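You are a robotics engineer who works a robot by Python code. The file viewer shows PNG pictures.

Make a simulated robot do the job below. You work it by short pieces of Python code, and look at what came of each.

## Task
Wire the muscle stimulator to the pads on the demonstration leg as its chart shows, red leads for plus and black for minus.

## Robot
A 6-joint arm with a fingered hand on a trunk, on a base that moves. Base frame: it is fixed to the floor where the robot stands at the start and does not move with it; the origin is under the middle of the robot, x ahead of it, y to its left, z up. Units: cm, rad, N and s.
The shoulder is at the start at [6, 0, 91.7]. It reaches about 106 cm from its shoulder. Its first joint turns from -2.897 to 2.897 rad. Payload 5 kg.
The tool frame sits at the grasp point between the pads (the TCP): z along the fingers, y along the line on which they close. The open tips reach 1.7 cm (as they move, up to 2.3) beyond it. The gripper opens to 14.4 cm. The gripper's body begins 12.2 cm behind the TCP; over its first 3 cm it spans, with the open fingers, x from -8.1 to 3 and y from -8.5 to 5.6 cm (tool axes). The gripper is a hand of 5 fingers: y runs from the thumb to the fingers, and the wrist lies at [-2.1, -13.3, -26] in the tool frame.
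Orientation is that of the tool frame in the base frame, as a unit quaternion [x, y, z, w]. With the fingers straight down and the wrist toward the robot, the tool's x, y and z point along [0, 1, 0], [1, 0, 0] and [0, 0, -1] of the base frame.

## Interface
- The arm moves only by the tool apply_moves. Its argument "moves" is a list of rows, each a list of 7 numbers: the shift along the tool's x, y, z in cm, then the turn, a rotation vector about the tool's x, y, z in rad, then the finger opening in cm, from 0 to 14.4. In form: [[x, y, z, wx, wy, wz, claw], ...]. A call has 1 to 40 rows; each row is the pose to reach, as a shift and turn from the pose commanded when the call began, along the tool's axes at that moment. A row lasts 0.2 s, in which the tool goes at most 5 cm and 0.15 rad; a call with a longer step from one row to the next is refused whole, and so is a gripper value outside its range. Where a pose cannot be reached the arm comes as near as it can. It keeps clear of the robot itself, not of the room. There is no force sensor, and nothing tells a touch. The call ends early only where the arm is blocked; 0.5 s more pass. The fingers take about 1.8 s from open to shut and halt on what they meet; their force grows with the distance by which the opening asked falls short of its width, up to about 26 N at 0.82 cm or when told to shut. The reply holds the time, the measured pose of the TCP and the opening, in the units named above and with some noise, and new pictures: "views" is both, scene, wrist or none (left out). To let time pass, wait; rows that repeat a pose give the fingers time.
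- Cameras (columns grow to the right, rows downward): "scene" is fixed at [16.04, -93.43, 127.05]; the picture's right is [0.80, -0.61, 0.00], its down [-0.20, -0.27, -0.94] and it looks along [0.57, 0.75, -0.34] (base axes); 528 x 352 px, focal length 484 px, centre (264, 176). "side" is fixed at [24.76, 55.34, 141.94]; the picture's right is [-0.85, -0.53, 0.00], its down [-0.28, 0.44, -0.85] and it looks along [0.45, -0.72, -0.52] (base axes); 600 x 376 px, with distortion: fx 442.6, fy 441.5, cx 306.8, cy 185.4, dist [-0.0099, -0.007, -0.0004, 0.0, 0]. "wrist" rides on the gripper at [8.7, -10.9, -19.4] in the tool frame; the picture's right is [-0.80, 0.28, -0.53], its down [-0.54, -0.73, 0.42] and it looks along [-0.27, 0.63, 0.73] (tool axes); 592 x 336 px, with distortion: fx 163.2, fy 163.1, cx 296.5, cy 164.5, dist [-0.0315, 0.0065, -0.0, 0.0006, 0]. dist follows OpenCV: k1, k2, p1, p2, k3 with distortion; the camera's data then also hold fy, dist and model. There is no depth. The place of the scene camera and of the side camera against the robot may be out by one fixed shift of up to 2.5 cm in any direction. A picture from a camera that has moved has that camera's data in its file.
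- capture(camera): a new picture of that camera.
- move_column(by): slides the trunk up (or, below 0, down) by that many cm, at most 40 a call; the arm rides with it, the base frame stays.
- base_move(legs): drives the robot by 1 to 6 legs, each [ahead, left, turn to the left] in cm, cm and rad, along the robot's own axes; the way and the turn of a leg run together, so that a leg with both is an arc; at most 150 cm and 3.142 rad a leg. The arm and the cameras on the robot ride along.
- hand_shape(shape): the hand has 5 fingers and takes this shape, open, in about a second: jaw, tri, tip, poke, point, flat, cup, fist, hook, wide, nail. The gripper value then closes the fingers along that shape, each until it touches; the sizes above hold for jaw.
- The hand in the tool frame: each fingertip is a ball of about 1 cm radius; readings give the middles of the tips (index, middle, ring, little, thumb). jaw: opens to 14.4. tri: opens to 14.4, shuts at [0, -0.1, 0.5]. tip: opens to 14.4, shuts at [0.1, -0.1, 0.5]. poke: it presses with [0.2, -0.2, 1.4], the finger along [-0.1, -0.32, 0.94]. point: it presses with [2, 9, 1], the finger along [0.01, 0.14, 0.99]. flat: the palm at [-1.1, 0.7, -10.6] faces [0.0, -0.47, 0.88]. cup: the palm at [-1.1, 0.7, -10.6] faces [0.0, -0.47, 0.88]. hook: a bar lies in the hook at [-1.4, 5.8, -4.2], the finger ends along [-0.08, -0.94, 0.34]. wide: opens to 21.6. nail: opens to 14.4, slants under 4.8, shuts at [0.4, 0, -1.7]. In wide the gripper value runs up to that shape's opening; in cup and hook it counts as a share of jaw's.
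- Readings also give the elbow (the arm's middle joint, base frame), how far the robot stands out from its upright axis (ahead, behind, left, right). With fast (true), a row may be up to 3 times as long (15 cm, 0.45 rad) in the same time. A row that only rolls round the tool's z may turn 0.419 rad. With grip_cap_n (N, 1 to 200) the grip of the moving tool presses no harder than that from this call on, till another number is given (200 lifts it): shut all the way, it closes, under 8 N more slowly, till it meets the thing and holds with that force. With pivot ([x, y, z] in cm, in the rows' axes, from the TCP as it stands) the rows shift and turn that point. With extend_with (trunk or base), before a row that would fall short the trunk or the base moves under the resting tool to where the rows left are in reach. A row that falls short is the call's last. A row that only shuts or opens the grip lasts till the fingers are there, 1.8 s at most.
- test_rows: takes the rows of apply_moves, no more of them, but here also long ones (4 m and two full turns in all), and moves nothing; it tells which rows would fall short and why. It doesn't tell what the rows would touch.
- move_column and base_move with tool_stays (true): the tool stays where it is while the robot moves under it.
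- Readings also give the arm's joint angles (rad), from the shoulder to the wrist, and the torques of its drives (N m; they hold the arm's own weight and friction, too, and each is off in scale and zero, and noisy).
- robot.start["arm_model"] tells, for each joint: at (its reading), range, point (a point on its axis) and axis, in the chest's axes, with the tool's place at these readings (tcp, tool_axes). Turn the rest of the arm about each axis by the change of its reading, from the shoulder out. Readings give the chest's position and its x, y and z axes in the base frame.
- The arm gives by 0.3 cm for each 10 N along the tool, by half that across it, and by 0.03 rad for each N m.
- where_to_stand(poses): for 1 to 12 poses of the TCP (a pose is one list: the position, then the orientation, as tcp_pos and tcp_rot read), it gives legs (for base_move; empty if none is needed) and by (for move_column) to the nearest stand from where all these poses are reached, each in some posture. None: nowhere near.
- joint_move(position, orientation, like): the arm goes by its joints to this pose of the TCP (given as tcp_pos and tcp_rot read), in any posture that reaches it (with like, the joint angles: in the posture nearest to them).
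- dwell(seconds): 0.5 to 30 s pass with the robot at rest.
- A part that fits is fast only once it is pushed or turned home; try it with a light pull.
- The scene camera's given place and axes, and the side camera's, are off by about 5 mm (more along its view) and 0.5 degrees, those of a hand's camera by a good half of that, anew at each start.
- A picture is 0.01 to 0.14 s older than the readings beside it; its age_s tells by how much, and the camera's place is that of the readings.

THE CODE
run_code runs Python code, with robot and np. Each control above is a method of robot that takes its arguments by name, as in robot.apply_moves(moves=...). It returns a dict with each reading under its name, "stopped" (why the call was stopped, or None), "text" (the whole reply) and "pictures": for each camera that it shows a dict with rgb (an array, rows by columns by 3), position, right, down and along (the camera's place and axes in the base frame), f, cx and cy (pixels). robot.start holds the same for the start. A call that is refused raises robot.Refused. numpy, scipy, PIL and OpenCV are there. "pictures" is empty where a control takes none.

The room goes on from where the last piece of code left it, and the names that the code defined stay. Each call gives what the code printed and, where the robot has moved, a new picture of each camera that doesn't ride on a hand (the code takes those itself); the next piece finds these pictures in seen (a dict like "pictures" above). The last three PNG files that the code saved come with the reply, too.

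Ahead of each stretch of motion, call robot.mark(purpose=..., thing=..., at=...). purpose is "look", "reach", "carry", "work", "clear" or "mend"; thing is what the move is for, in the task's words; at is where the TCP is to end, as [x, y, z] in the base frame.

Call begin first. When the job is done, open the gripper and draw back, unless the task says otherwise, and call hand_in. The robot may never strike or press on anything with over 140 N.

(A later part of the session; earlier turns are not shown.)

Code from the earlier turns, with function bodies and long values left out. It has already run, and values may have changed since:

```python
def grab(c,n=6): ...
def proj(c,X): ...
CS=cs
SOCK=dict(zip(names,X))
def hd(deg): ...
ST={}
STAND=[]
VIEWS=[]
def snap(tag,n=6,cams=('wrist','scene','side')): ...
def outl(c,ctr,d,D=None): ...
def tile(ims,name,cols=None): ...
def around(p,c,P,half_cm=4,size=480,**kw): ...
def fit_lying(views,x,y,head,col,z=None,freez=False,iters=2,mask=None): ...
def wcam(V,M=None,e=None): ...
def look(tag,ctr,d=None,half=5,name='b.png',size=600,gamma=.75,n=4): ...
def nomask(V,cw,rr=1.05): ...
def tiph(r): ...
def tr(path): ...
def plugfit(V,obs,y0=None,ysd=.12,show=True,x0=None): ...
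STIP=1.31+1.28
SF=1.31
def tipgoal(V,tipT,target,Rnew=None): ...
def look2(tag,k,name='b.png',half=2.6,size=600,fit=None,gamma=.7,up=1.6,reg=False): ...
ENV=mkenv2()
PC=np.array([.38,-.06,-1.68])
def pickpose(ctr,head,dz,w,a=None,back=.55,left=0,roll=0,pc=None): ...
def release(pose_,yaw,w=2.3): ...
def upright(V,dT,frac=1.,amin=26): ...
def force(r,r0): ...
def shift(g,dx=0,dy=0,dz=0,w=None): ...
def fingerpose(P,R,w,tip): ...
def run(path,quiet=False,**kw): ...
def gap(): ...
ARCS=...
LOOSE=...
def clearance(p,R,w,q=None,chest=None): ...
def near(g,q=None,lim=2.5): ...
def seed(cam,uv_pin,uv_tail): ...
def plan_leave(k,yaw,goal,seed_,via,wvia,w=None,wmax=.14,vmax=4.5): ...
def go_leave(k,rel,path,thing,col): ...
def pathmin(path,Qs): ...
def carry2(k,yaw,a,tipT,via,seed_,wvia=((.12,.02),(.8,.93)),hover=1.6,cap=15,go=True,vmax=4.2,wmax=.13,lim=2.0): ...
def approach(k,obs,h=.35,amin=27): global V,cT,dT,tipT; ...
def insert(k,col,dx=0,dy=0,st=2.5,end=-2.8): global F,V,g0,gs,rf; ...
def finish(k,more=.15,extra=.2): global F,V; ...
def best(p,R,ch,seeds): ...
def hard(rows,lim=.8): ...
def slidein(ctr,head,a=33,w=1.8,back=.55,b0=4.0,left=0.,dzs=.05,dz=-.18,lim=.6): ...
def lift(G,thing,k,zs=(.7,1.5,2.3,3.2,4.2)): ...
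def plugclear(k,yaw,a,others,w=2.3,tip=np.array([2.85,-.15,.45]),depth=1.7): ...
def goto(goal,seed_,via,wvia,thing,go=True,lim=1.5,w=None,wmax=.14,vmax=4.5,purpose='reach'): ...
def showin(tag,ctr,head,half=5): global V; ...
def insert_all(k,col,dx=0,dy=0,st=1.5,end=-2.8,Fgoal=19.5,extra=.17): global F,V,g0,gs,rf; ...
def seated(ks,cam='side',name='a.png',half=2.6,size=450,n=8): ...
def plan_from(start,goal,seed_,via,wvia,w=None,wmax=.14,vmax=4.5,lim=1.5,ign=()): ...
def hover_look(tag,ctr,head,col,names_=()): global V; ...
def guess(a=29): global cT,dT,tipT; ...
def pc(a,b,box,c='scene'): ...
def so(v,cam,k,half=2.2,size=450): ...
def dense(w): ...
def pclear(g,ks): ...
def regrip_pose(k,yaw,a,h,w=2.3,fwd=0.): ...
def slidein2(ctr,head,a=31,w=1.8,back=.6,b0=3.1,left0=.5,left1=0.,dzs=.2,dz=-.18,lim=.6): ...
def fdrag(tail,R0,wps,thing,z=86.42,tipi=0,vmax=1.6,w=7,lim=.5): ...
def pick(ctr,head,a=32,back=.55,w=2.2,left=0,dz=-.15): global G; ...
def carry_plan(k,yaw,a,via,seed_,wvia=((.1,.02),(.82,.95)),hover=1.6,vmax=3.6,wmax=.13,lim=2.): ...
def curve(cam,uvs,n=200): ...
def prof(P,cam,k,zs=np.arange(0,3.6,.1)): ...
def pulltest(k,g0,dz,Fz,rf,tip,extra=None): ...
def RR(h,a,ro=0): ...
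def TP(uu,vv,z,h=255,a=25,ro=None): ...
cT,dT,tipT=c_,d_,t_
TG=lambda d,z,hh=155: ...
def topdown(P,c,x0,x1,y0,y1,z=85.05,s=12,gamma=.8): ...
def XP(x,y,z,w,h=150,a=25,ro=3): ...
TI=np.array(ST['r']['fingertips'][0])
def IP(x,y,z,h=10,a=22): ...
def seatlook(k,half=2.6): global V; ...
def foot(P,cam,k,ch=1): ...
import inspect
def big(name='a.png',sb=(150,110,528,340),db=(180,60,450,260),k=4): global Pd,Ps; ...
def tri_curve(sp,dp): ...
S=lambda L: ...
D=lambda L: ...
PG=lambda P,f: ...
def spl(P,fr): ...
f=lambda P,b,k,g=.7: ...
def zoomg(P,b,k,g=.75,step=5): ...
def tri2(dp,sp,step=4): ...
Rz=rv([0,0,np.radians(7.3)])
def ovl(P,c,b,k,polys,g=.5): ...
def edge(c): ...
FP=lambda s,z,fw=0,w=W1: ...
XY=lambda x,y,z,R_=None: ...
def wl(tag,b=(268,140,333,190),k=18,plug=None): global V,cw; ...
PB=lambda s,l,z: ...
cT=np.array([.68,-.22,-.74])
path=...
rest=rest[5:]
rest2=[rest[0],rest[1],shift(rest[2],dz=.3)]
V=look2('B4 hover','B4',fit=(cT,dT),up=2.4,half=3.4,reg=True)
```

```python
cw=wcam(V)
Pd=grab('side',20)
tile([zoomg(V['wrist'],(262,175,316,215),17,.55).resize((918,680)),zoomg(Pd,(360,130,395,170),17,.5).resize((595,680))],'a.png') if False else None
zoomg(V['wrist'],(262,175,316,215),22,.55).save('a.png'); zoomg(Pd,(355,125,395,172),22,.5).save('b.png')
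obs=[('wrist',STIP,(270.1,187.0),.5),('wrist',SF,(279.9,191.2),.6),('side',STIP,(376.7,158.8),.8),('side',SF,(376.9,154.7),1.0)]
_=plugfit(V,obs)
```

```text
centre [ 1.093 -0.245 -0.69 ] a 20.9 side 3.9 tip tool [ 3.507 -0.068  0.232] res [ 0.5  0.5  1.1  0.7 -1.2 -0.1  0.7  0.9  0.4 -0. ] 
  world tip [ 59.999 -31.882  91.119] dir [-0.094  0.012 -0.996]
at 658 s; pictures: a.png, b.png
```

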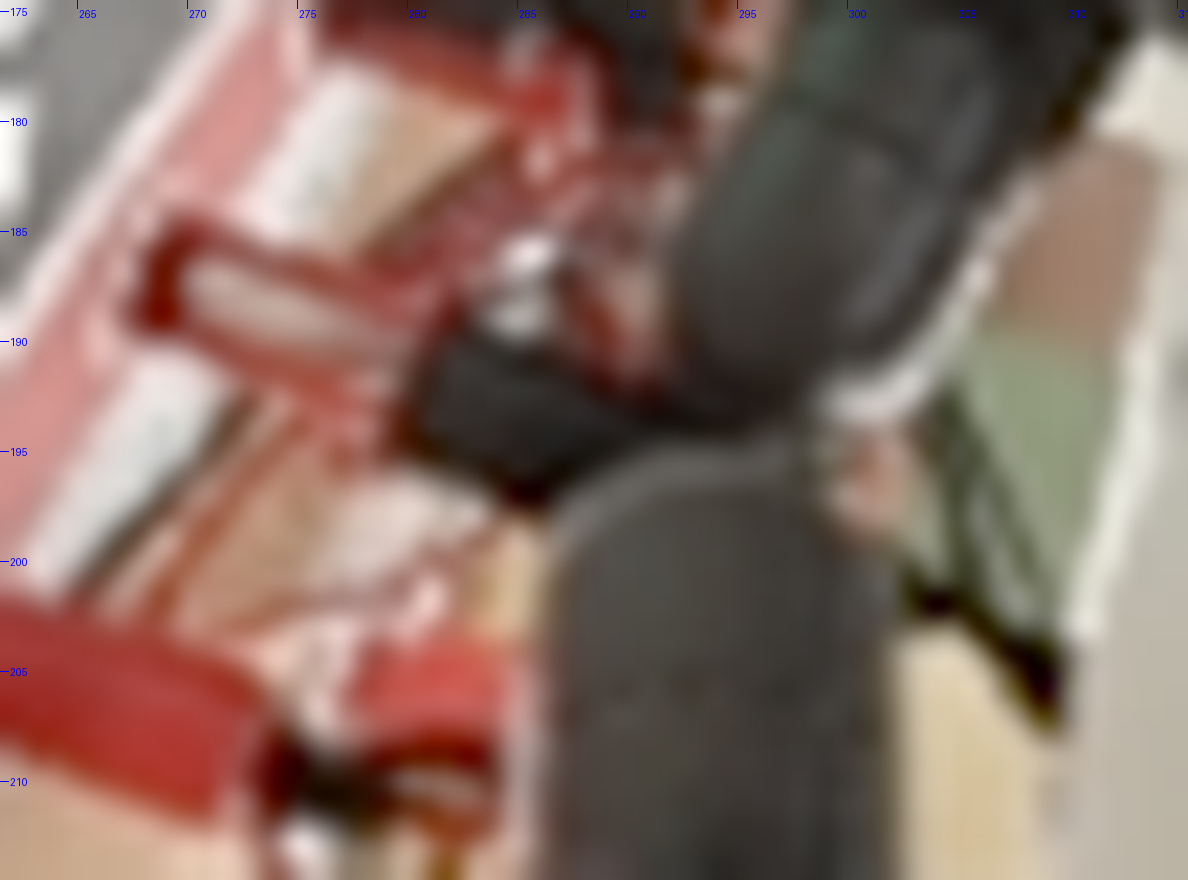

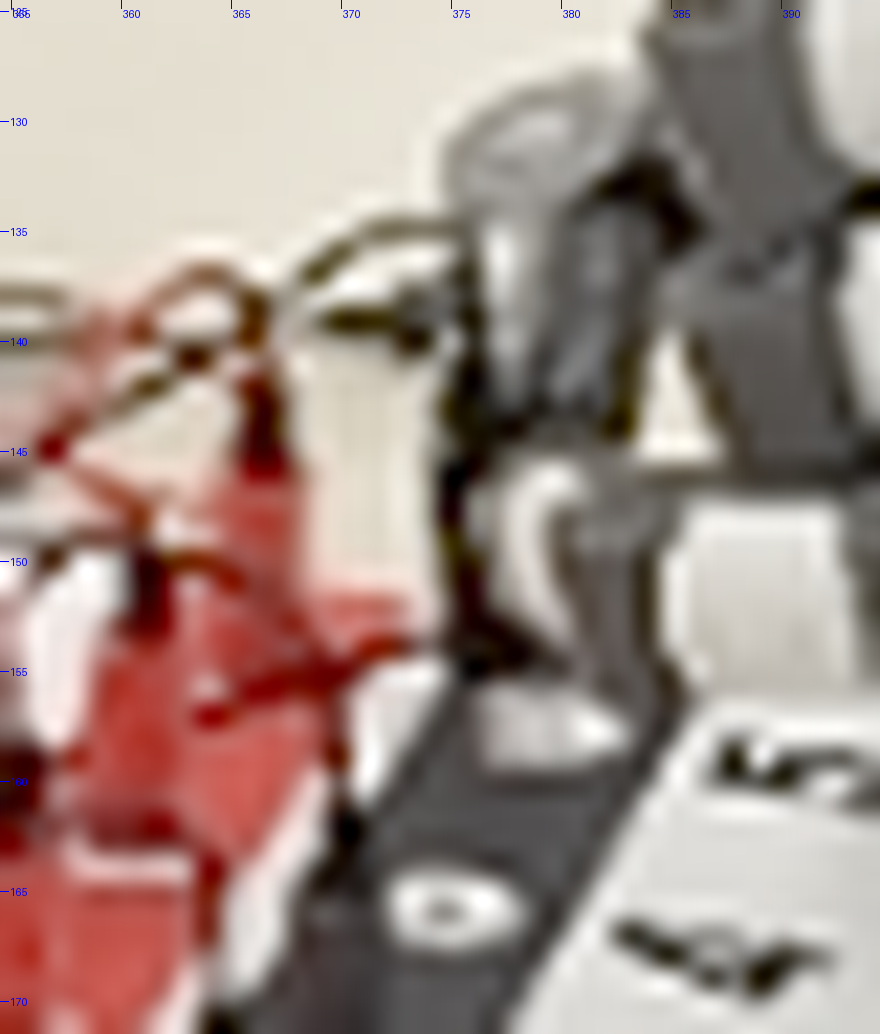

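```python
obs=[('wrist',STIP,(270.0,186.9),.5),('wrist',SF,(280.3,191.6),.7),('side',STIP,(376.9,158.9),.8),('side',SF,(376.8,154.5),1.0),('wrist',-2.2,(303.8,202),.8),('side',-2.2,(375.9,141.5),.9)]
c_,d_,t_=plugfit(V,obs)
for am in (22,20,18):
    Rn=upright(V,d_,amin=am); g_=tipgoal(V,t_,SOCK['B4']+[0,0,.35],Rn); gd=shift(g_,dz=-2.2,w=2.3)
    print(am,(Rn@d_).round(2),{k:(round(v_[0],1),v_[1]) for k,v_ in clearance(*gd,ST['q'],ST['chest']).items() if v_[0]<2.5},best(gd[0],gd[1],ST['chest'],[ST['q']]))
```

```text
centre [ 1.029 -0.211 -0.61 ] a 17.4 side 2.3 tip tool [ 3.498 -0.109  0.165] res [ 0.7  0.3  1.6  1.1 -1.4 -0.4  0.7  0.5  0.4  0.1 -1.3 -0.1  0.6 -0.3] 
  world tip [ 59.973 -31.947  91.156] dir [-0.129 -0.045 -0.991]
hand lean 22.0, roll -1.7
22 [-0.07 -0.03 -1.  ] {'stim': (np.float64(0.5), 0), 'plugR4': (np.float64(2.1), 6), 'plugR5': (np.float64(1.6), 8), 'plugB3': (np.float64(1.0), 0), 'arcR5': (np.float64(2.2), 8), 'arcB3': (np.float64(2.1), 0)} [[0.8, 0.49, 0.0, 2.35, -1.59, -1.66, -0.58]]
hand lean 20.0, roll -1.7
20 [-0.04 -0.02 -1.  ] {'stim': (np.float64(0.5), 0), 'plugR4': (np.float64(2.2), 6), 'plugR5': (np.float64(1.8), 8), 'plugB3': (np.float64(1.1), 0), 'arcR5': (np.float64(2.3), 8), 'arcB3': (np.float64(2.2), 0)} [[0.81, 0.52, 0.0, 2.35, -1.58, -1.69, -0.62]]
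hand lean 18.0, roll -1.7
18 [-0.01  0.   -1.  ] {'stim': (np.float64(0.5), 0), 'plugR4': (np.float64(2.4), 6), 'plugR5': (np.float64(1.9), 8), 'plugB3': (np.float64(1.2), 0), 'arcR5': (np.float64(2.5), 8), 'arcB3': (np.float64(2.3), 0)} [[0.83, 0.54, 0.0, 2.34, -1.57, -1.71, -0.65]]
at 658 s; pictures: none, as the robot has not moved
```

```python
approach('B4',obs,h=.4,amin=19)
```

```text
centre [ 1.029 -0.211 -0.61 ] a 17.4 side 2.3 tip tool [ 3.498 -0.109  0.165] res [ 0.7  0.3  1.6  1.1 -1.4 -0.4  0.7  0.5  0.4  0.1 -1.3 -0.1  0.6 -0.3] 
  world tip [ 59.973 -31.947  91.156] dir [-0.129 -0.045 -0.991]
hand lean 19.0, roll -1.7
{'stim': (1.0, 0), 'plugR4': (2.3, 6), 'plugR5': (1.8, 8), 'plugB3': (1.1, 0), 'arcR5': (2.3, 8), 'arcB3': (1.9, 0)}
t 659.4 tcp [61.07, -30.64, 93.33] err [ 0.08 -0.24  0.15] open 0.17 q [0.82, 0.45, 0.0, 2.35, -1.57, -1.74, -0.56] tau2 -20.9 tips [0.43, 0.95, -1.51] [0.41, -1.55, -1.68]
e [-0.031  0.011 -0.089  0.001  0.    -0.   ] {'B5': [-0.0, -0.0]}
tip - socket by last fit [0.012 0.111 0.379]
at 659 s; pictures: scene, side, b.png
```

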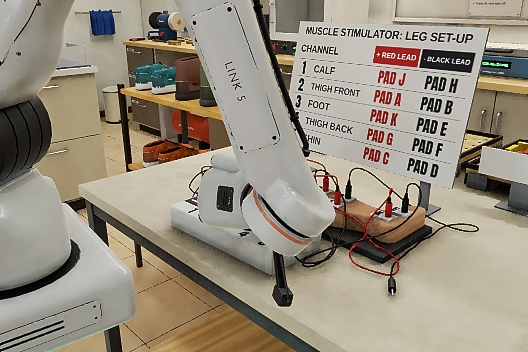

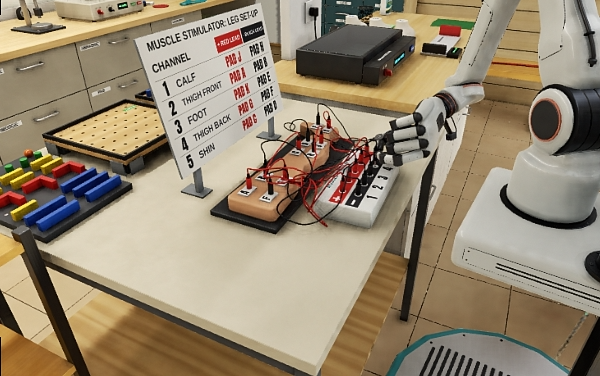

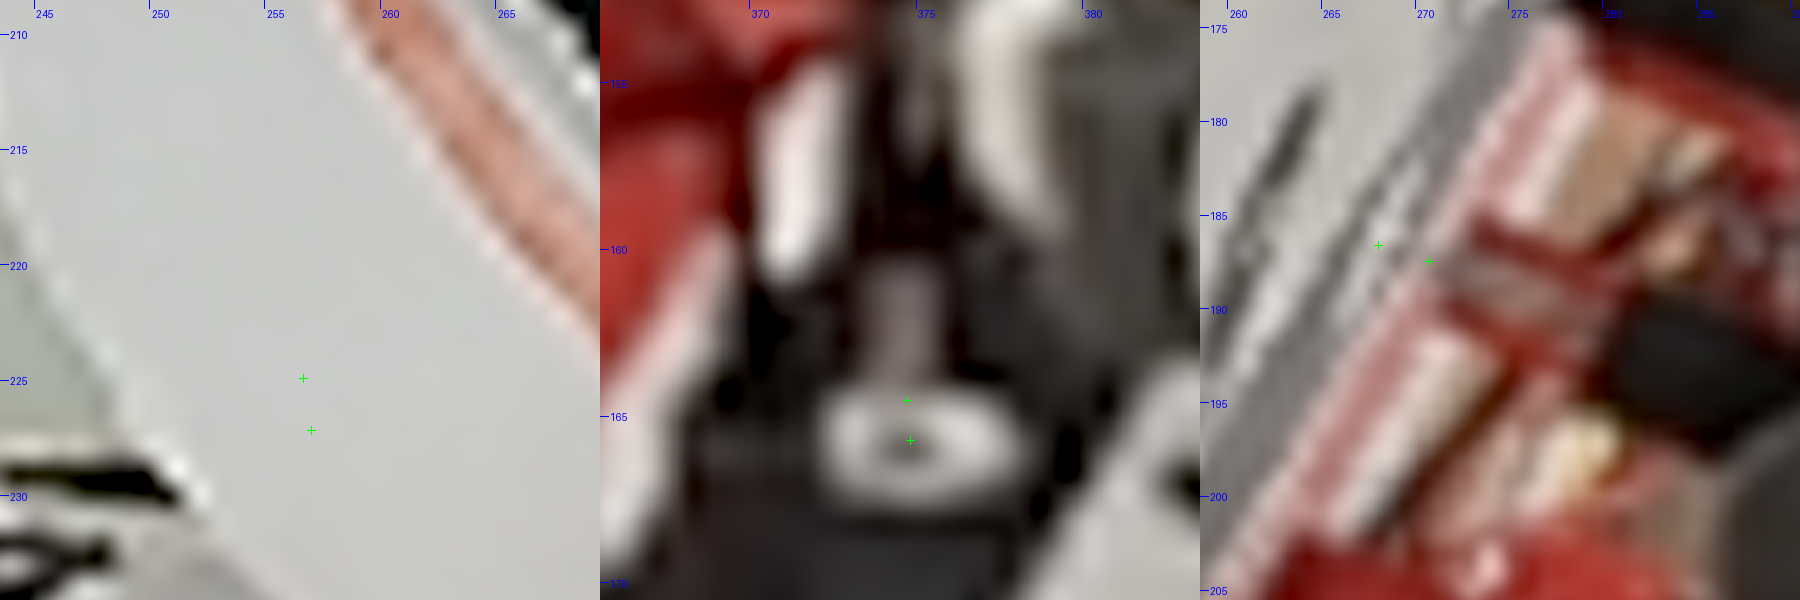

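```python
src=inspect.getsource(insert_all).replace('def insert_all(k,col,','def insert_all2(k,col,cap1=14,').replace('r=run(rows,quiet=True,grip_cap_n=25)','r=run(rows,quiet=True,grip_cap_n=cap1)')
exec(src,globals())
ok=insert_all2('B4','black',cap1=15,dx=-.05,dy=-.06,st=0,end=-2.3,Fgoal=18); print(ok,ST['r']['fingertips'][0],ST['r']['fingertips'][4])
```

```text
lean of plug 1.9 deg
first F [0.4 0.7 3. ] [-0.13 -0.08 -0.39]
dz -2.30 F [ 1.9  1.3 14.1] tip-sock [-0.03 -0.12 -1.58] tiph-sock [1.71 2.31] gap 2.57
dz -2.52 F [ 2.3  1.2 18.4] tip-sock [-0.17 -0.14 -1.68] tiph-sock [1.61 2.31] gap 2.54
pull F [ 2.   0.  -3.9] tip-sock [-0.08 -0.04 -1.57] gap 2.48
True [0.47, 1.04, -1.54] [0.2, -1.44, -1.84]
at 663 s; pictures: scene, side, b.png
```

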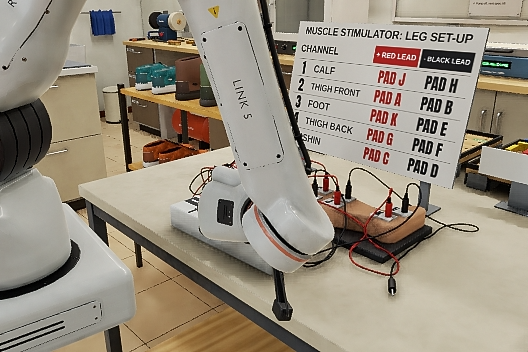

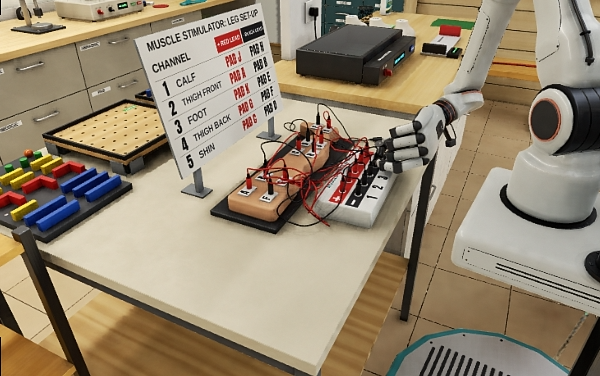

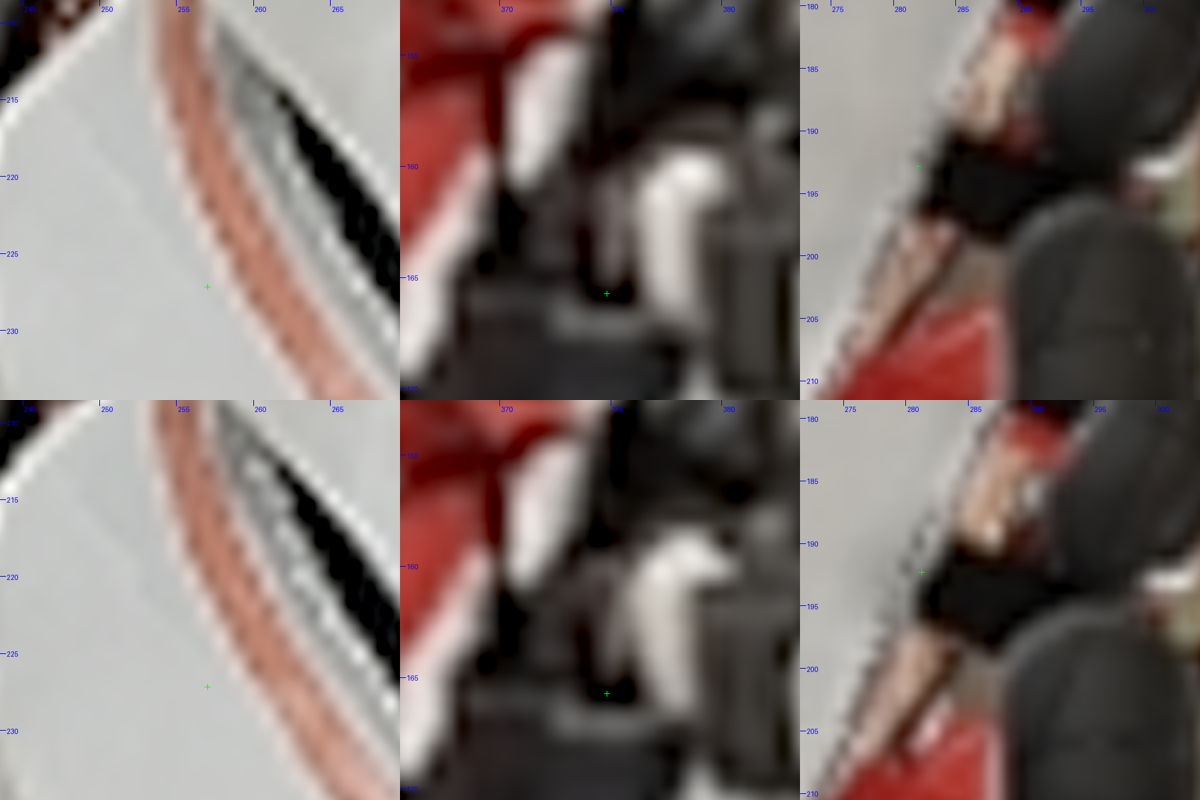

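```python
STAND.append('B4')
Ps=grab('scene',16); Pd=grab('side',16)
zoomg(Ps,(300,175,480,310),9).save('a.png')
Vt=[v_ for v_ in VIEWS if v_['tag']=='KA2 top'][-1]
zoomg(Vt['side'],(275,95,400,165),12).save('b.png')
topdown(Ps,CS['scene'],52,102,-72,-34,z=85.1,s=24).save('c.png')
```

```text
at 663 s; pictures: a.png, b.png, c.png
```

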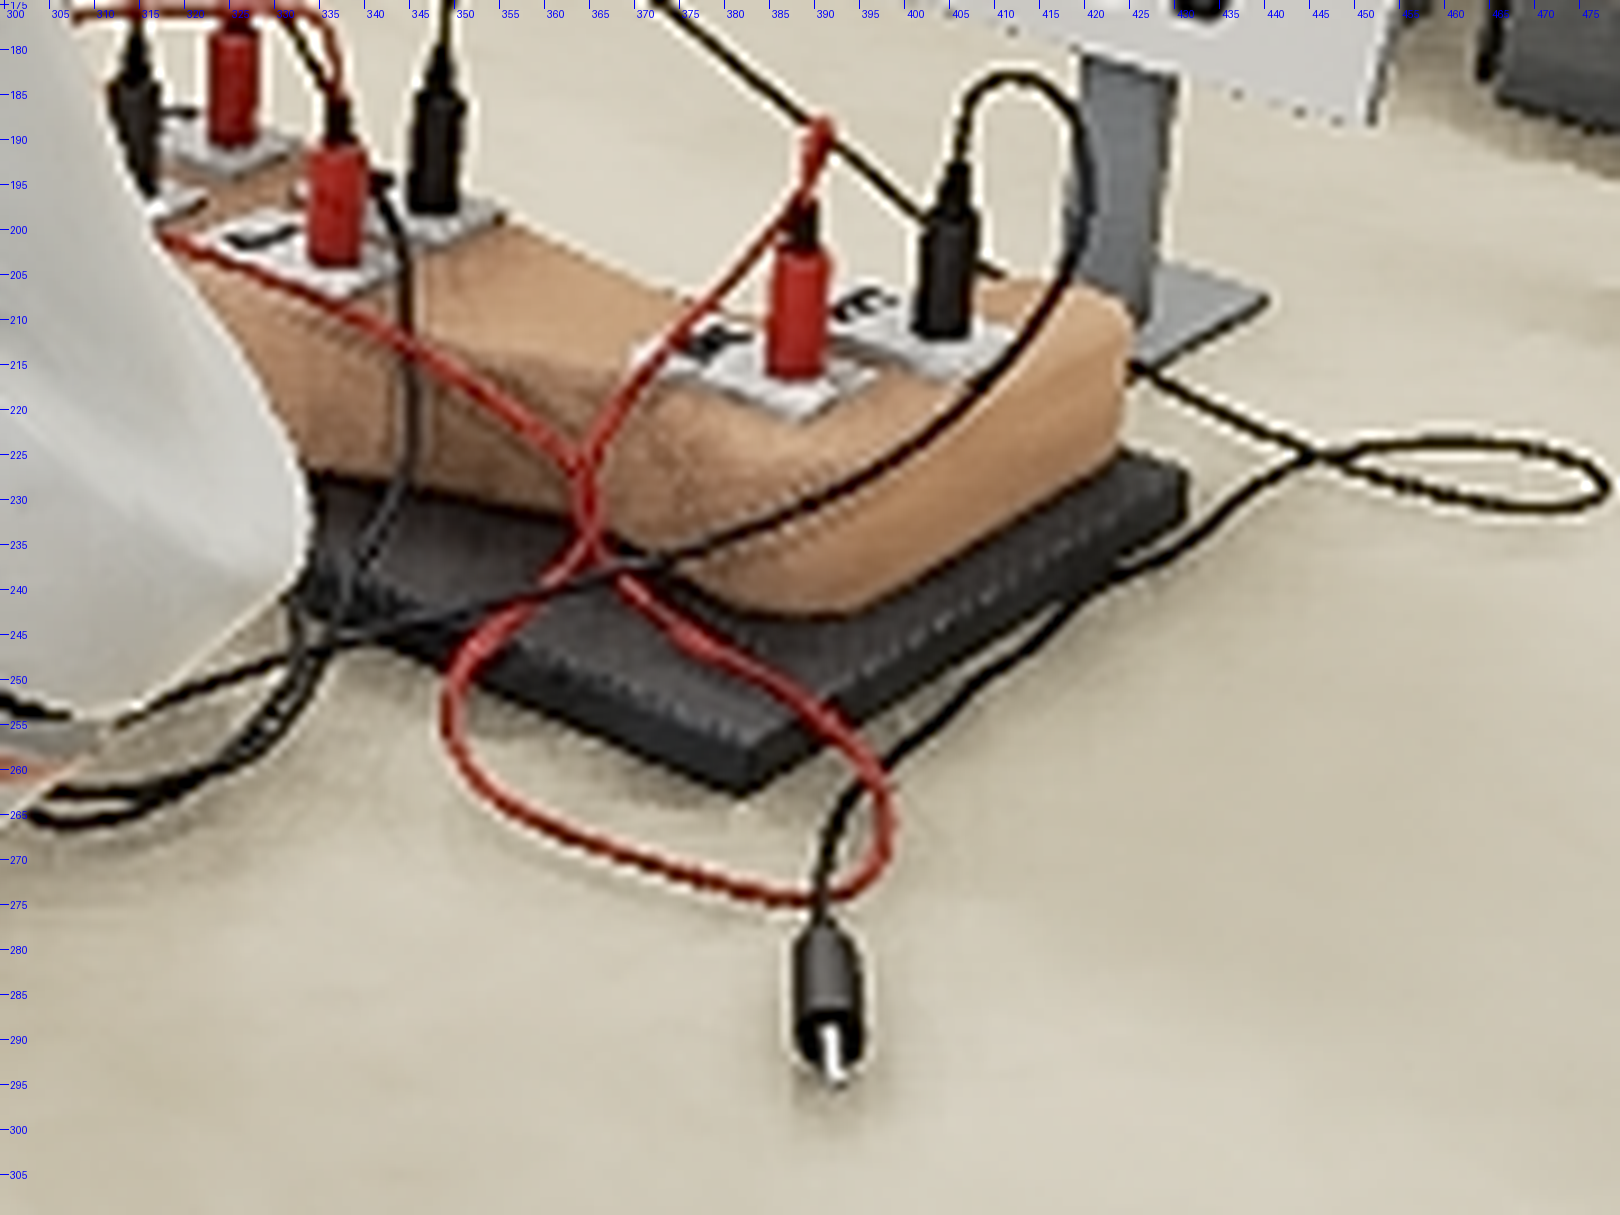

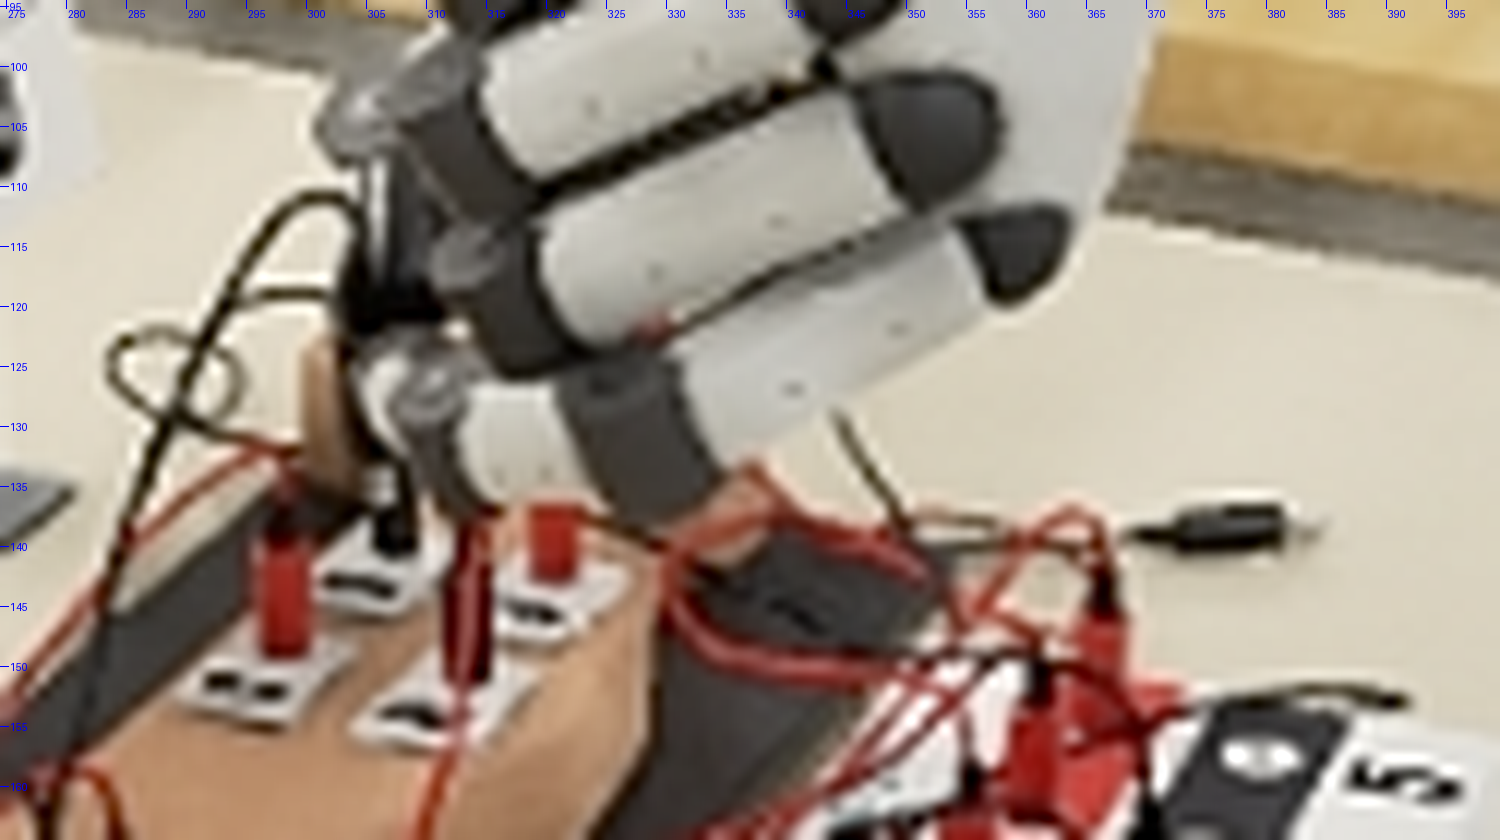

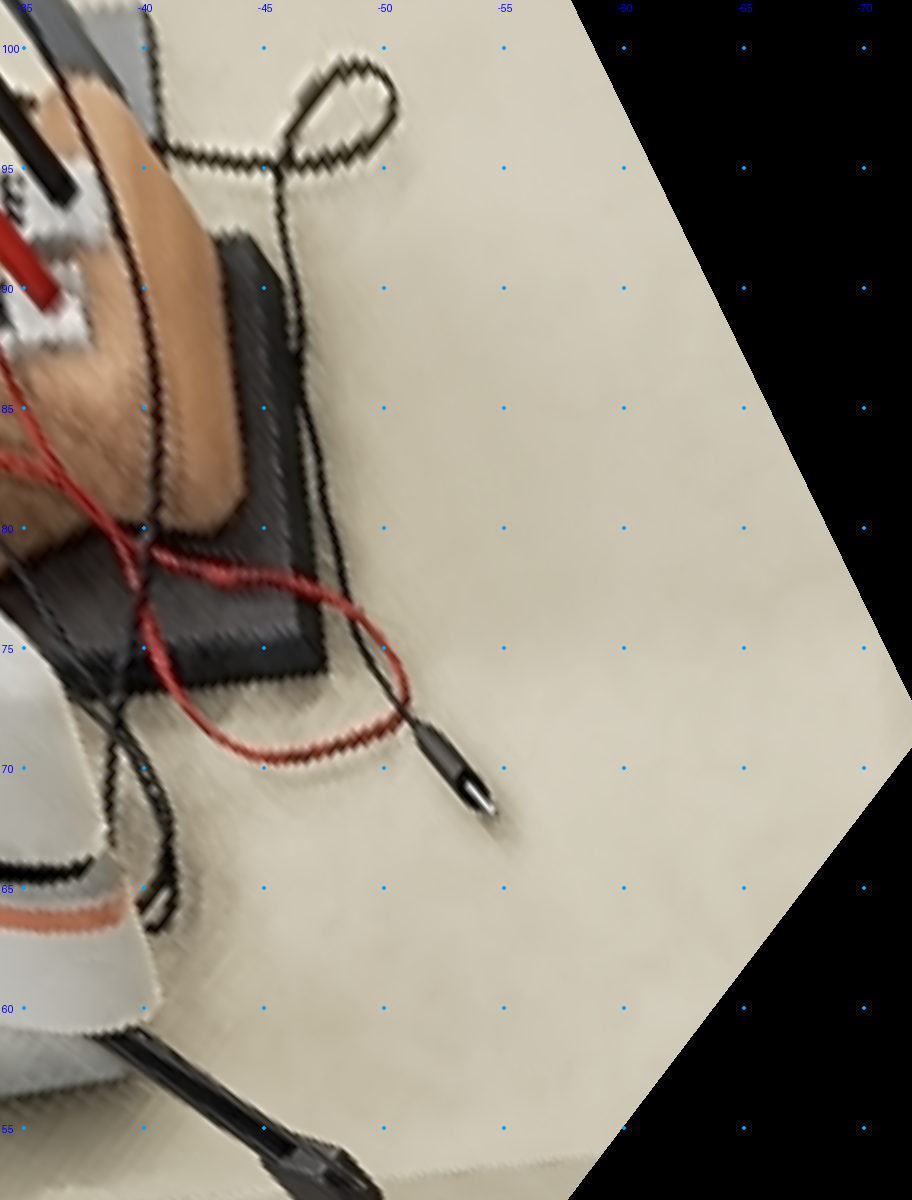

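```python
c2,h2=seed(CS['scene'],(392,294.6),(390.2,276.3)); print(c2,h2)
fit=fit_lying([(Vt['side'],CS['side']),(Ps,CS['scene'])],69.45,-53.3,226,'k',iters=3); print(fit)
ctr=np.array([69.45,-53.33,85.5]); head=226; LOOSE['KE1']=(ctr,head)
ARCS['B4']=[(60.3,-31.5,93),(61,-30.8,95),(64,-24,94.5),(67,-14,93)]
ARCS['K']=[(80.05,-43.3,94),(79,-44,95.7),(76,-43,93),(73,-43,89.8),(72,-47,87.5),(72.8,-51,86),(70.5,-50,85.3),(70,-45,85.3),(71.5,-42.5,87)]
ARCS['E']=[(83.85,-43.8,94),(84,-45,96),(82,-48,95),(77,-47.5,91),(72,-44,88.8),(66,-42,86.8)]
ARCS['H']=[(76.04,-28.7,94),(77,-29.5,95.5),(78.2,-32.5,93),(75,-38,90),(69,-41,86.5),(62,-42,86.5)]
ARCS['B1']=[(58.1,-17.85,93),(60,-18,94.3),(64,-19,93),(66,-26,91),(64.5,-33,91),(61.5,-39,90),(61,-42,87)]
ENV['toe']=(np.array([83.2,-42,87.66]),np.array([5.4,3.2,2.7]),Rz)
sK=[1.03,.8,0,1.6,-2.29,-2.31,1.63]
for hh in (180,195,210):
    for aa in (5,15):
        g_=fingerpose([71.7,-51,86.1],RR(hh,aa,3),7,TI); g2=fingerpose([67,-57,86.1],RR(hh,aa,3),7,TI)
        print(hh,aa,best(g_[0],g_[1],ST['chest'],[sK]),best(g2[0],g2[1],ST['chest'],[sK]),near(g_,lim=2))
for c_ in ((69.45,-53.3),(66,-57),(64.6,-59),(66,-60)):
  for hh in (205,225):
    g_=pickpose([*c_,85.5],hh,-.17,2.2,a=31); b_=best(g_[0],g_[1],ST['chest'],[sK]); print('pick',c_,hh,b_,{k:v_ for k,v_ in near(g_,np.array(b_[0]) if b_ else None,lim=2).items() if k!='KE1'})
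```

```text
[ 69.529 -53.143] -137.99349422956317
(array([ 69.394, -53.324,  85.509]), np.float64(220.57810069013664), np.float64(0.18537174958774053))
180 5 [[0.64, 0.86, 0.0, 1.28, -2.18, -1.75, 1.36]] [[0.76, 0.87, 0.0, 1.26, -2.2, -1.81, 1.3]] {'arcK': (-0.8, 0), 'KE1': (0.5, 0)}
180 15 [[0.6, 0.99, 0.0, 1.07, -2.13, -1.99, 1.64]] [[0.71, 0.99, 0.0, 1.07, -2.17, -2.03, 1.57]] {'arcK': (-0.8, 0), 'arcE': (1.8, 19), 'KE1': (0.5, 0)}
195 5 [[0.58, 0.93, 0.0, 1.15, -2.2, -1.92, 1.29]] [[0.7, 0.93, 0.0, 1.16, -2.24, -1.95, 1.21]] {'leg': (1.6, 19), 'arcK': (-0.8, 0), 'arcE': (1.0, 16), 'KE1': (0.5, 0)}
195 15 [[0.54, 1.06, 0.0, 0.95, -2.15, -2.14, 1.57]] [[0.65, 1.03, 0.0, 0.99, -2.21, -2.15, 1.48]] {'leg': (1.1, 19), 'arcK': (-0.8, 0), 'arcE': (0.9, 16), 'KE1': (0.5, 0)}
210 5 [[0.52, 0.98, 0.0, 1.05, -2.23, -2.05, 1.2]] [[0.63, 0.96, 0.0, 1.09, -2.29, -2.05, 1.1]] {'leg': (0.9, 16), 'arcK': (-0.7, 0), 'arcE': (-0.3, 14), 'KE1': (0.5, 0)}
210 15 [[0.47, 1.09, 0.0, 0.89, -2.2, -2.25, 1.46]] [[0.58, 1.05, 0.0, 0.97, -2.29, -2.2, 1.33]] {'leg': (0.2, 16), 'toe': (1.2, 16), 'arcK': (-0.7, 0), 'arcE': (-0.8, 21), 'KE1': (0.5, 0)}
pick (69.45, -53.3) 205 [[0.44, 1.2, 0.0, 0.84, -2.11, -2.46, 1.83]] {'plate': (-0.3, 16), 'leg': (-1.4, 21), 'toe': (-0.5, 21), 'plugK': (2.0, 21), 'arcK': (-0.9, 19), 'arcE': (-1.3, 22)}
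pick (69.45, -53.3) 225 [[0.35, 1.12, 0.0, 0.99, -2.41, -2.32, 1.5]] {'plate': (-0.2, 14), 'leg': (-2.0, 21), 'toe': (-0.2, 22), 'plugK': (-0.1, 22), 'arcK': (-0.4, 17), 'arcE': (-1.2, 24)}
pick (66, -57) 205 [[0.51, 1.14, 0.0, 0.95, -2.23, -2.37, 1.7]] {'arcK': (-0.3, 14)}
pick (66, -57) 225 [[0.41, 1.06, 0.0, 1.11, -2.52, -2.22, 1.38]] {'leg': (0.9, 22), 'arcK': (0.1, 14), 'arcE': (0.7, 22)}
pick (64.6, -59) 205 [[0.54, 1.14, 0.0, 0.97, -2.26, -2.36, 1.66]] {'arcK': (0.8, 14)}
pick (64.6, -59) 225 [[0.45, 1.05, 0.0, 1.14, -2.57, -2.19, 1.34]] {'arcK': (0.6, 14)}
pick (66, -60) 205 [[0.54, 1.21, 0.0, 0.83, -2.18, -2.48, 1.75]] {'arcK': (1.7, 14)}
pick (66, -60) 225 [[0.45, 1.1, 0.0, 1.03, -2.52, -2.27, 1.37]] {'arcK': (0.5, 14)}
at 663 s; pictures: none, as the robot has not moved
```

```python
head=222; LOOSE['KE1']=(ctr,head)
rel=[ST['neutral']]+release(ST['neutral'],32)
RF=RR(188,8,3)
goal=fingerpose([71.7,-51.8,89.3],RF,7,TI); print(goal[0]+goal[1]@PC,rel[-1][0]+rel[-1][1]@PC, near(goal))
for wv,wm in ((((.14,.02),(.85,.97)),.14),(((.14,.02),(.85,.97)),.12)):
    path=plan_from(rel[-1],goal,[.62,.85,0,1.25,-2.2,-1.9,1.35],[(.14,(56.8,-34,97)),(.35,(58.5,-40,101.5)),(.6,(65.5,-50,101)),(.82,(71.5,-56,96))],wv,wmax=wm,ign=('plugB4',),w=[(.3,2.3),(.85,7)])
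    if path is not None:
        ok=tr(rel+path); print(len(path),ok)
        if ok: break
```

```text
[ 72.246 -56.149  91.662] [ 57.739 -32.51   92.572] {'arcK': (2.2, 0), 'KE1': (2.4, 0)}
rows 16 margin [1.94 1.15 0.15 0.72 0.87 1.54] q6 [-1.74 -1.99] qend [ 0.61  0.91  0.    1.11 -2.14 -1.99  1.46]
  near: {'table': (3.14, 0, 15), 'stim': (3.41, 0, 0), 'plugB4': (2.51, 0, 0), 'arcK': (2.18, 0, 15), 'arcE': (2.98, 16, 15), 'arcB4': (2.83, 0, 0), 'KE1': (2.41, 0, 15)}
every row is in reach
16 True
at 663 s; pictures: scene, side
```

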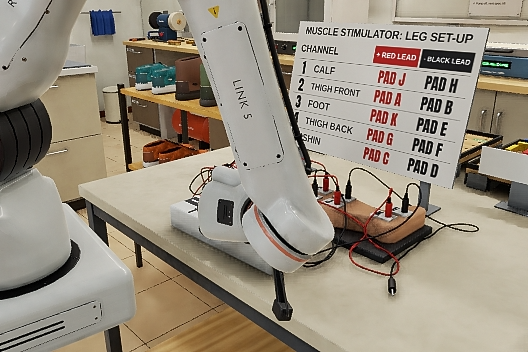

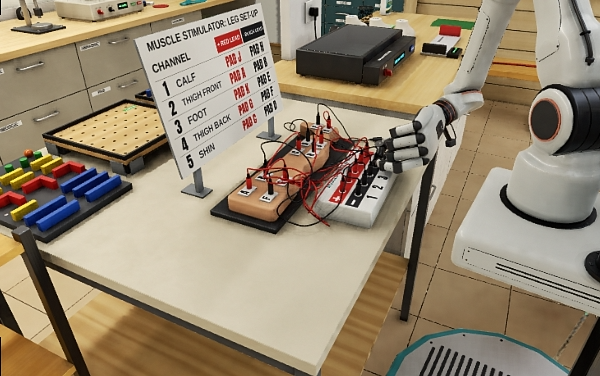

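```python
r=go_leave('B4',rel,path,'free plug of the black lead from pad D','black')
V=look('KE1 hover',ctr-2*hd(head),hd(head),half=6); cw=wcam(V)
tile([around(V[c],cc,ctr-1.5*hd(head),5,600,lines=outl(cc,ctr,hd(head)),pts=[proj(cc,np.array([71.9,-51.3,85.05]))],gamma=.75) for c,cc in [('scene',CS['scene']),('side',CS['side']),('wrist',cw)]],'b.png')
seated(['B3','B4','R4','R5'],'scene')
```

```text
gap 4.64
t 669.4 tcp [72.78, -56.5, 90.17] err [ 0.39 -0.34  0.23] open 7.07 q [0.61, 0.92, 0.0, 1.09, -2.13, -2.01, 1.47] tau2 -37.5 tips [0.02, 4.54, 0.34] [0.05, -4.72, 0.32]
at 669 s; pictures: scene, side, b.png, a.png
```

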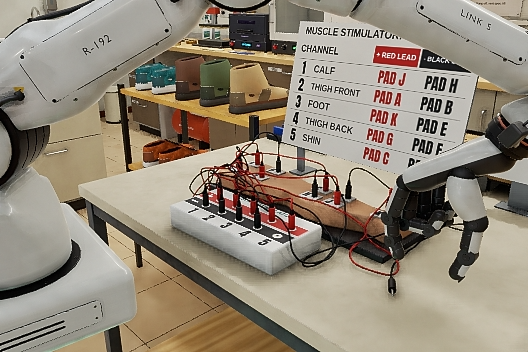

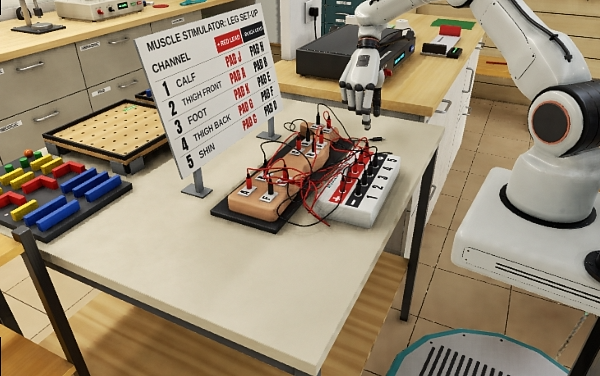

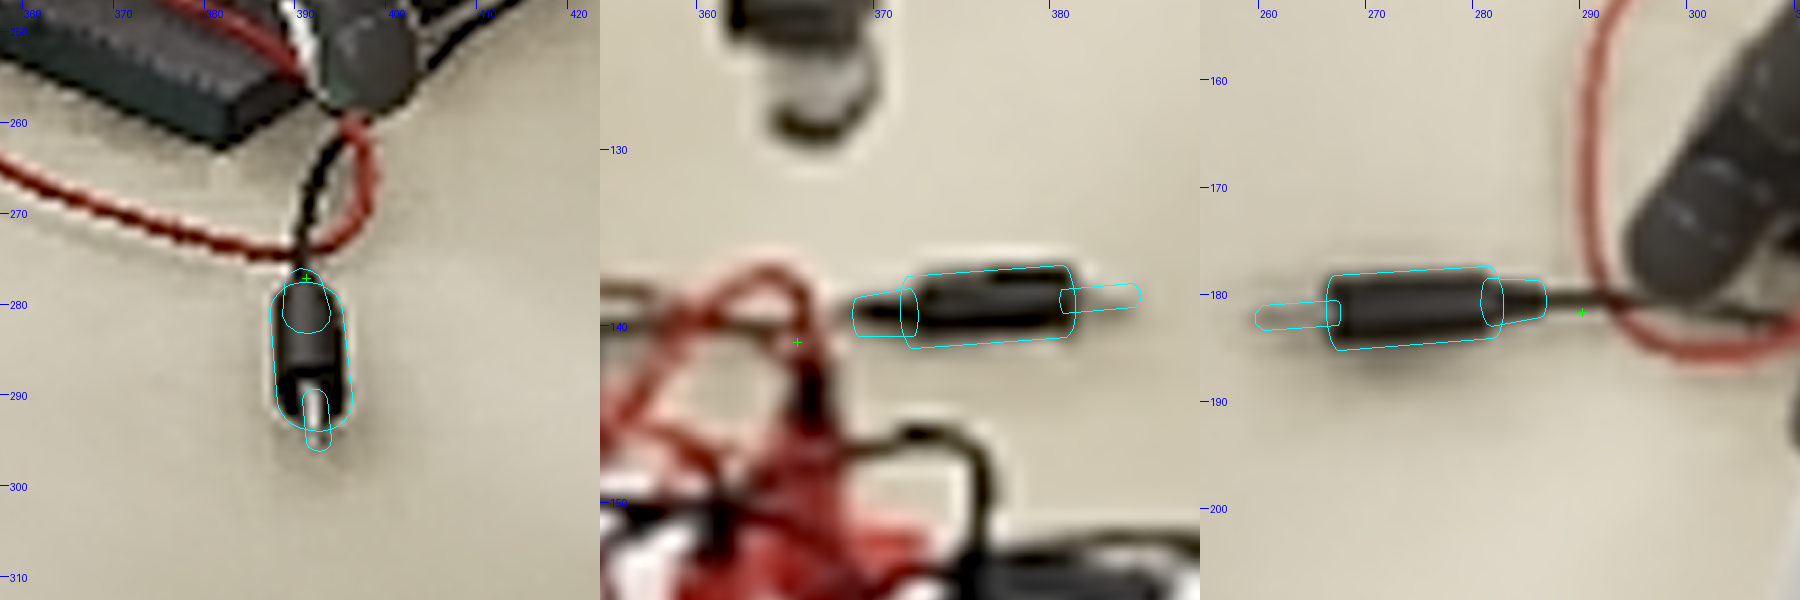

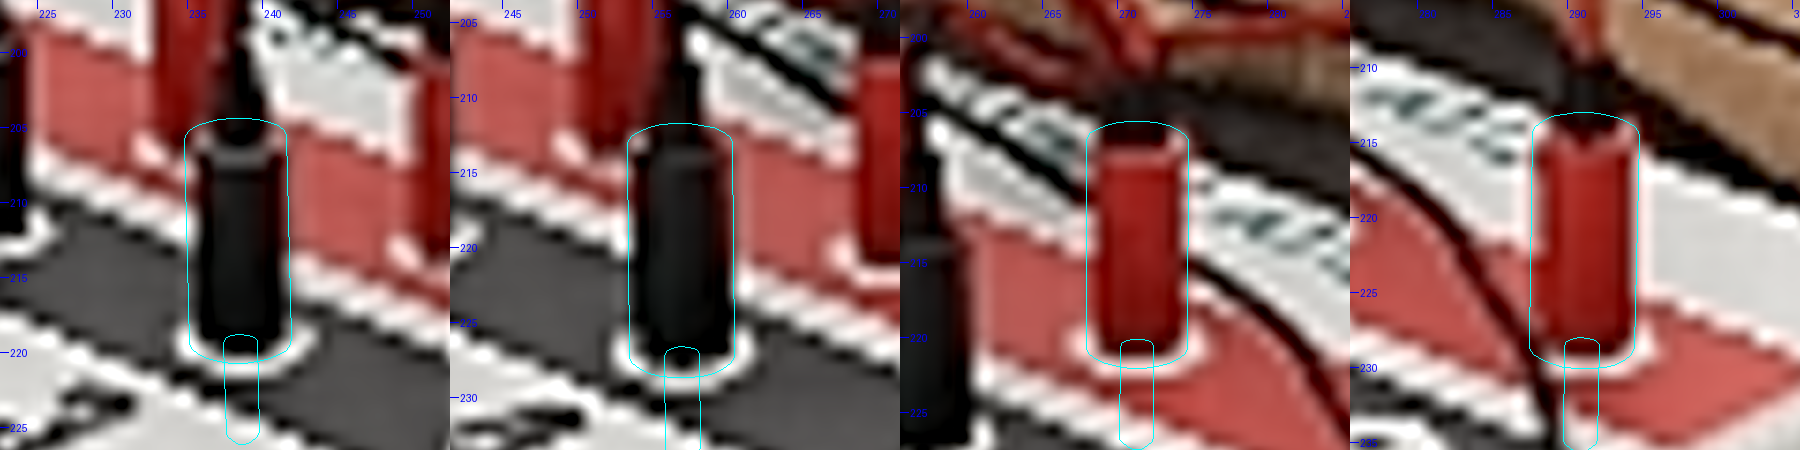

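```python
T1=np.array([0,4.54,.38]); W1=7; rf=ST['r']; off=(ST['p']-ST['cp'])*.75; off[2]=0
robot.mark(purpose='work',thing='draw the black plug of pad D clear of the foot',at=XY(67,-57,86)[0].tolist())
S0=np.array([71.6,-51.6])
r=run([XY(*S0,z) for z in (88.0,87.0,86.4,86.0)],quiet=True); F=force(r,rf); print(tiph(r),F.round(1),r['fingertips'][0])
zz_=86.0
if F[2]<2: zz_=85.85; r=run([XY(*S0,zz_)],quiet=True); F=force(r,rf); print(tiph(r),F.round(1))
if F[2]>8: zz_+=.12
dd=hd(232)[:2]
r=run([XY(*(S0+s*dd),zz_-.03) for s in (.5,1.3,2.2,3.0)],quiet=True); print(tiph(r),force(r,rf).round(1))
V=look('KE1 drag1',np.r_[S0+5*dd,85.5],half=6)
```

```text
[86.449 86.916] [-0.1  1.2  3.7] [0.02, 4.54, 0.34]
[86.25  86.789] [1.6 1.6 5. ]
at 672 s; pictures: scene, side, b.png
```

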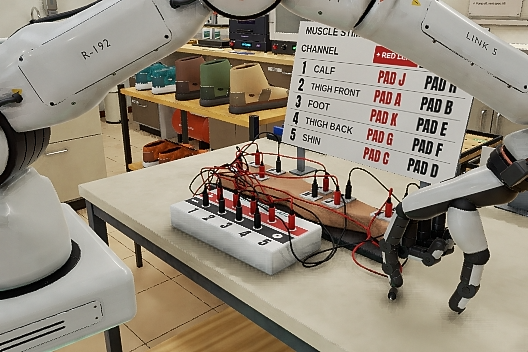

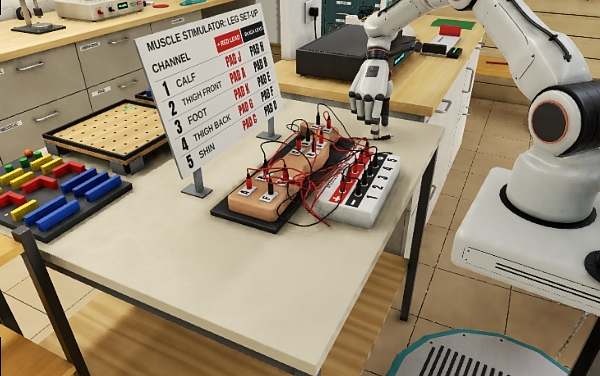

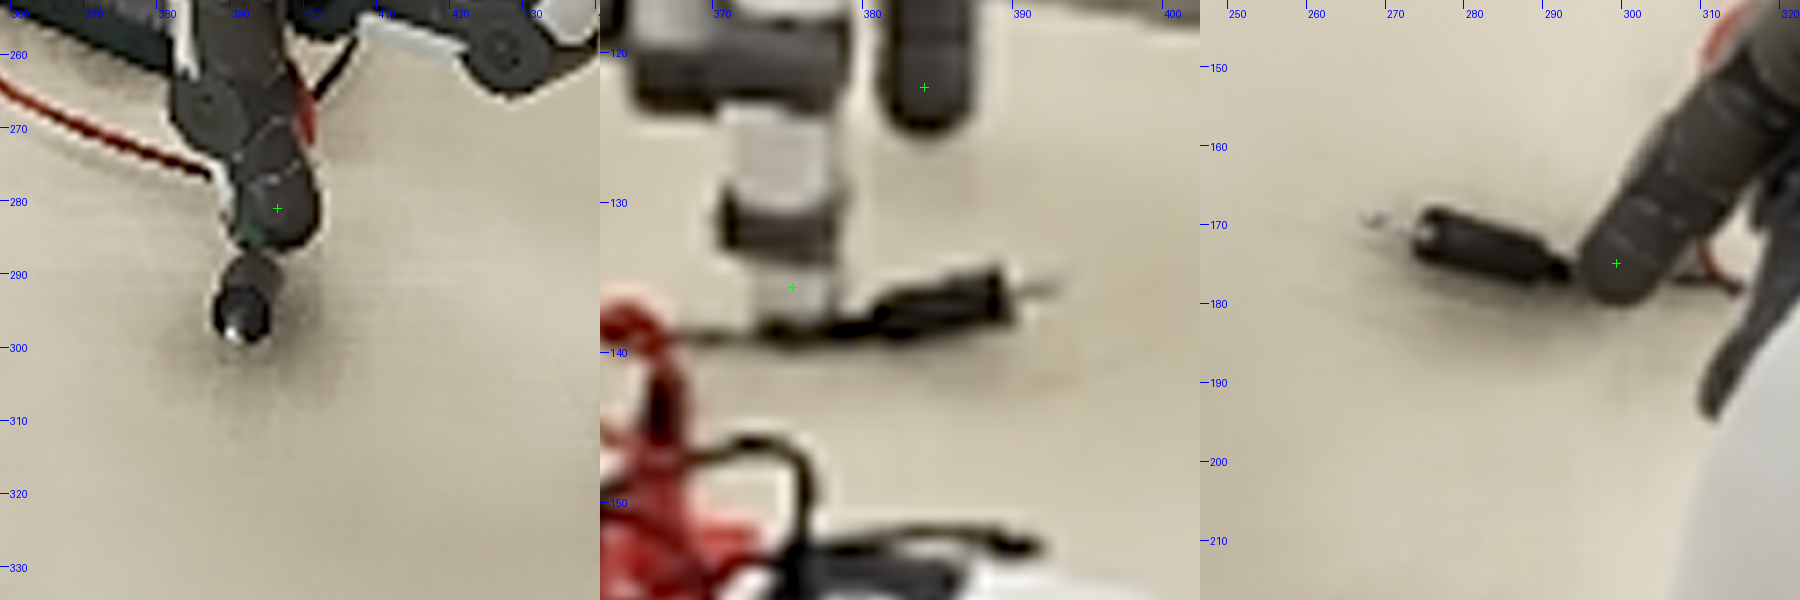

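```python
rows=[XY(*(S0+s*dd),zz_) for s in (3.5,4.5,5.7,6.9,7.7,8.0)]+[XY(*(S0+7.9*dd),z) for z in (86.4,87.0,88.2,89.5)]
r=run(rows,quiet=True)
V=snap('KE1 free',8); cw=wcam(V)
f1=fit_lying([(V['side'],CS['side']),(V['scene'],CS['scene'])],64.5,-59.3,222,'k',iters=3); print(f1)
f2=fit_lying([(V['wrist'],cw)],f1[0][0],f1[0][1],f1[1],'k',iters=3,mask=nomask(V,cw)); print(f2)
tile([around(V[c],cc,f2[0]-1.5*hd(head),5,600,lines=outl(cc,f2[0],hd(f2[1])),gamma=.75) for c,cc in [('scene',CS['scene']),('side',CS['side']),('wrist',cw)]],'b.png')
```

```text
(array([ 65.004, -59.281,  85.509]), np.float64(223.96392713456726), np.float64(0.17868054362812869))
(array([ 65.072, -59.366,  85.509]), np.float64(224.90036532080794), np.float64(0.14574650850464302))
at 674 s; pictures: scene, side, b.png
```

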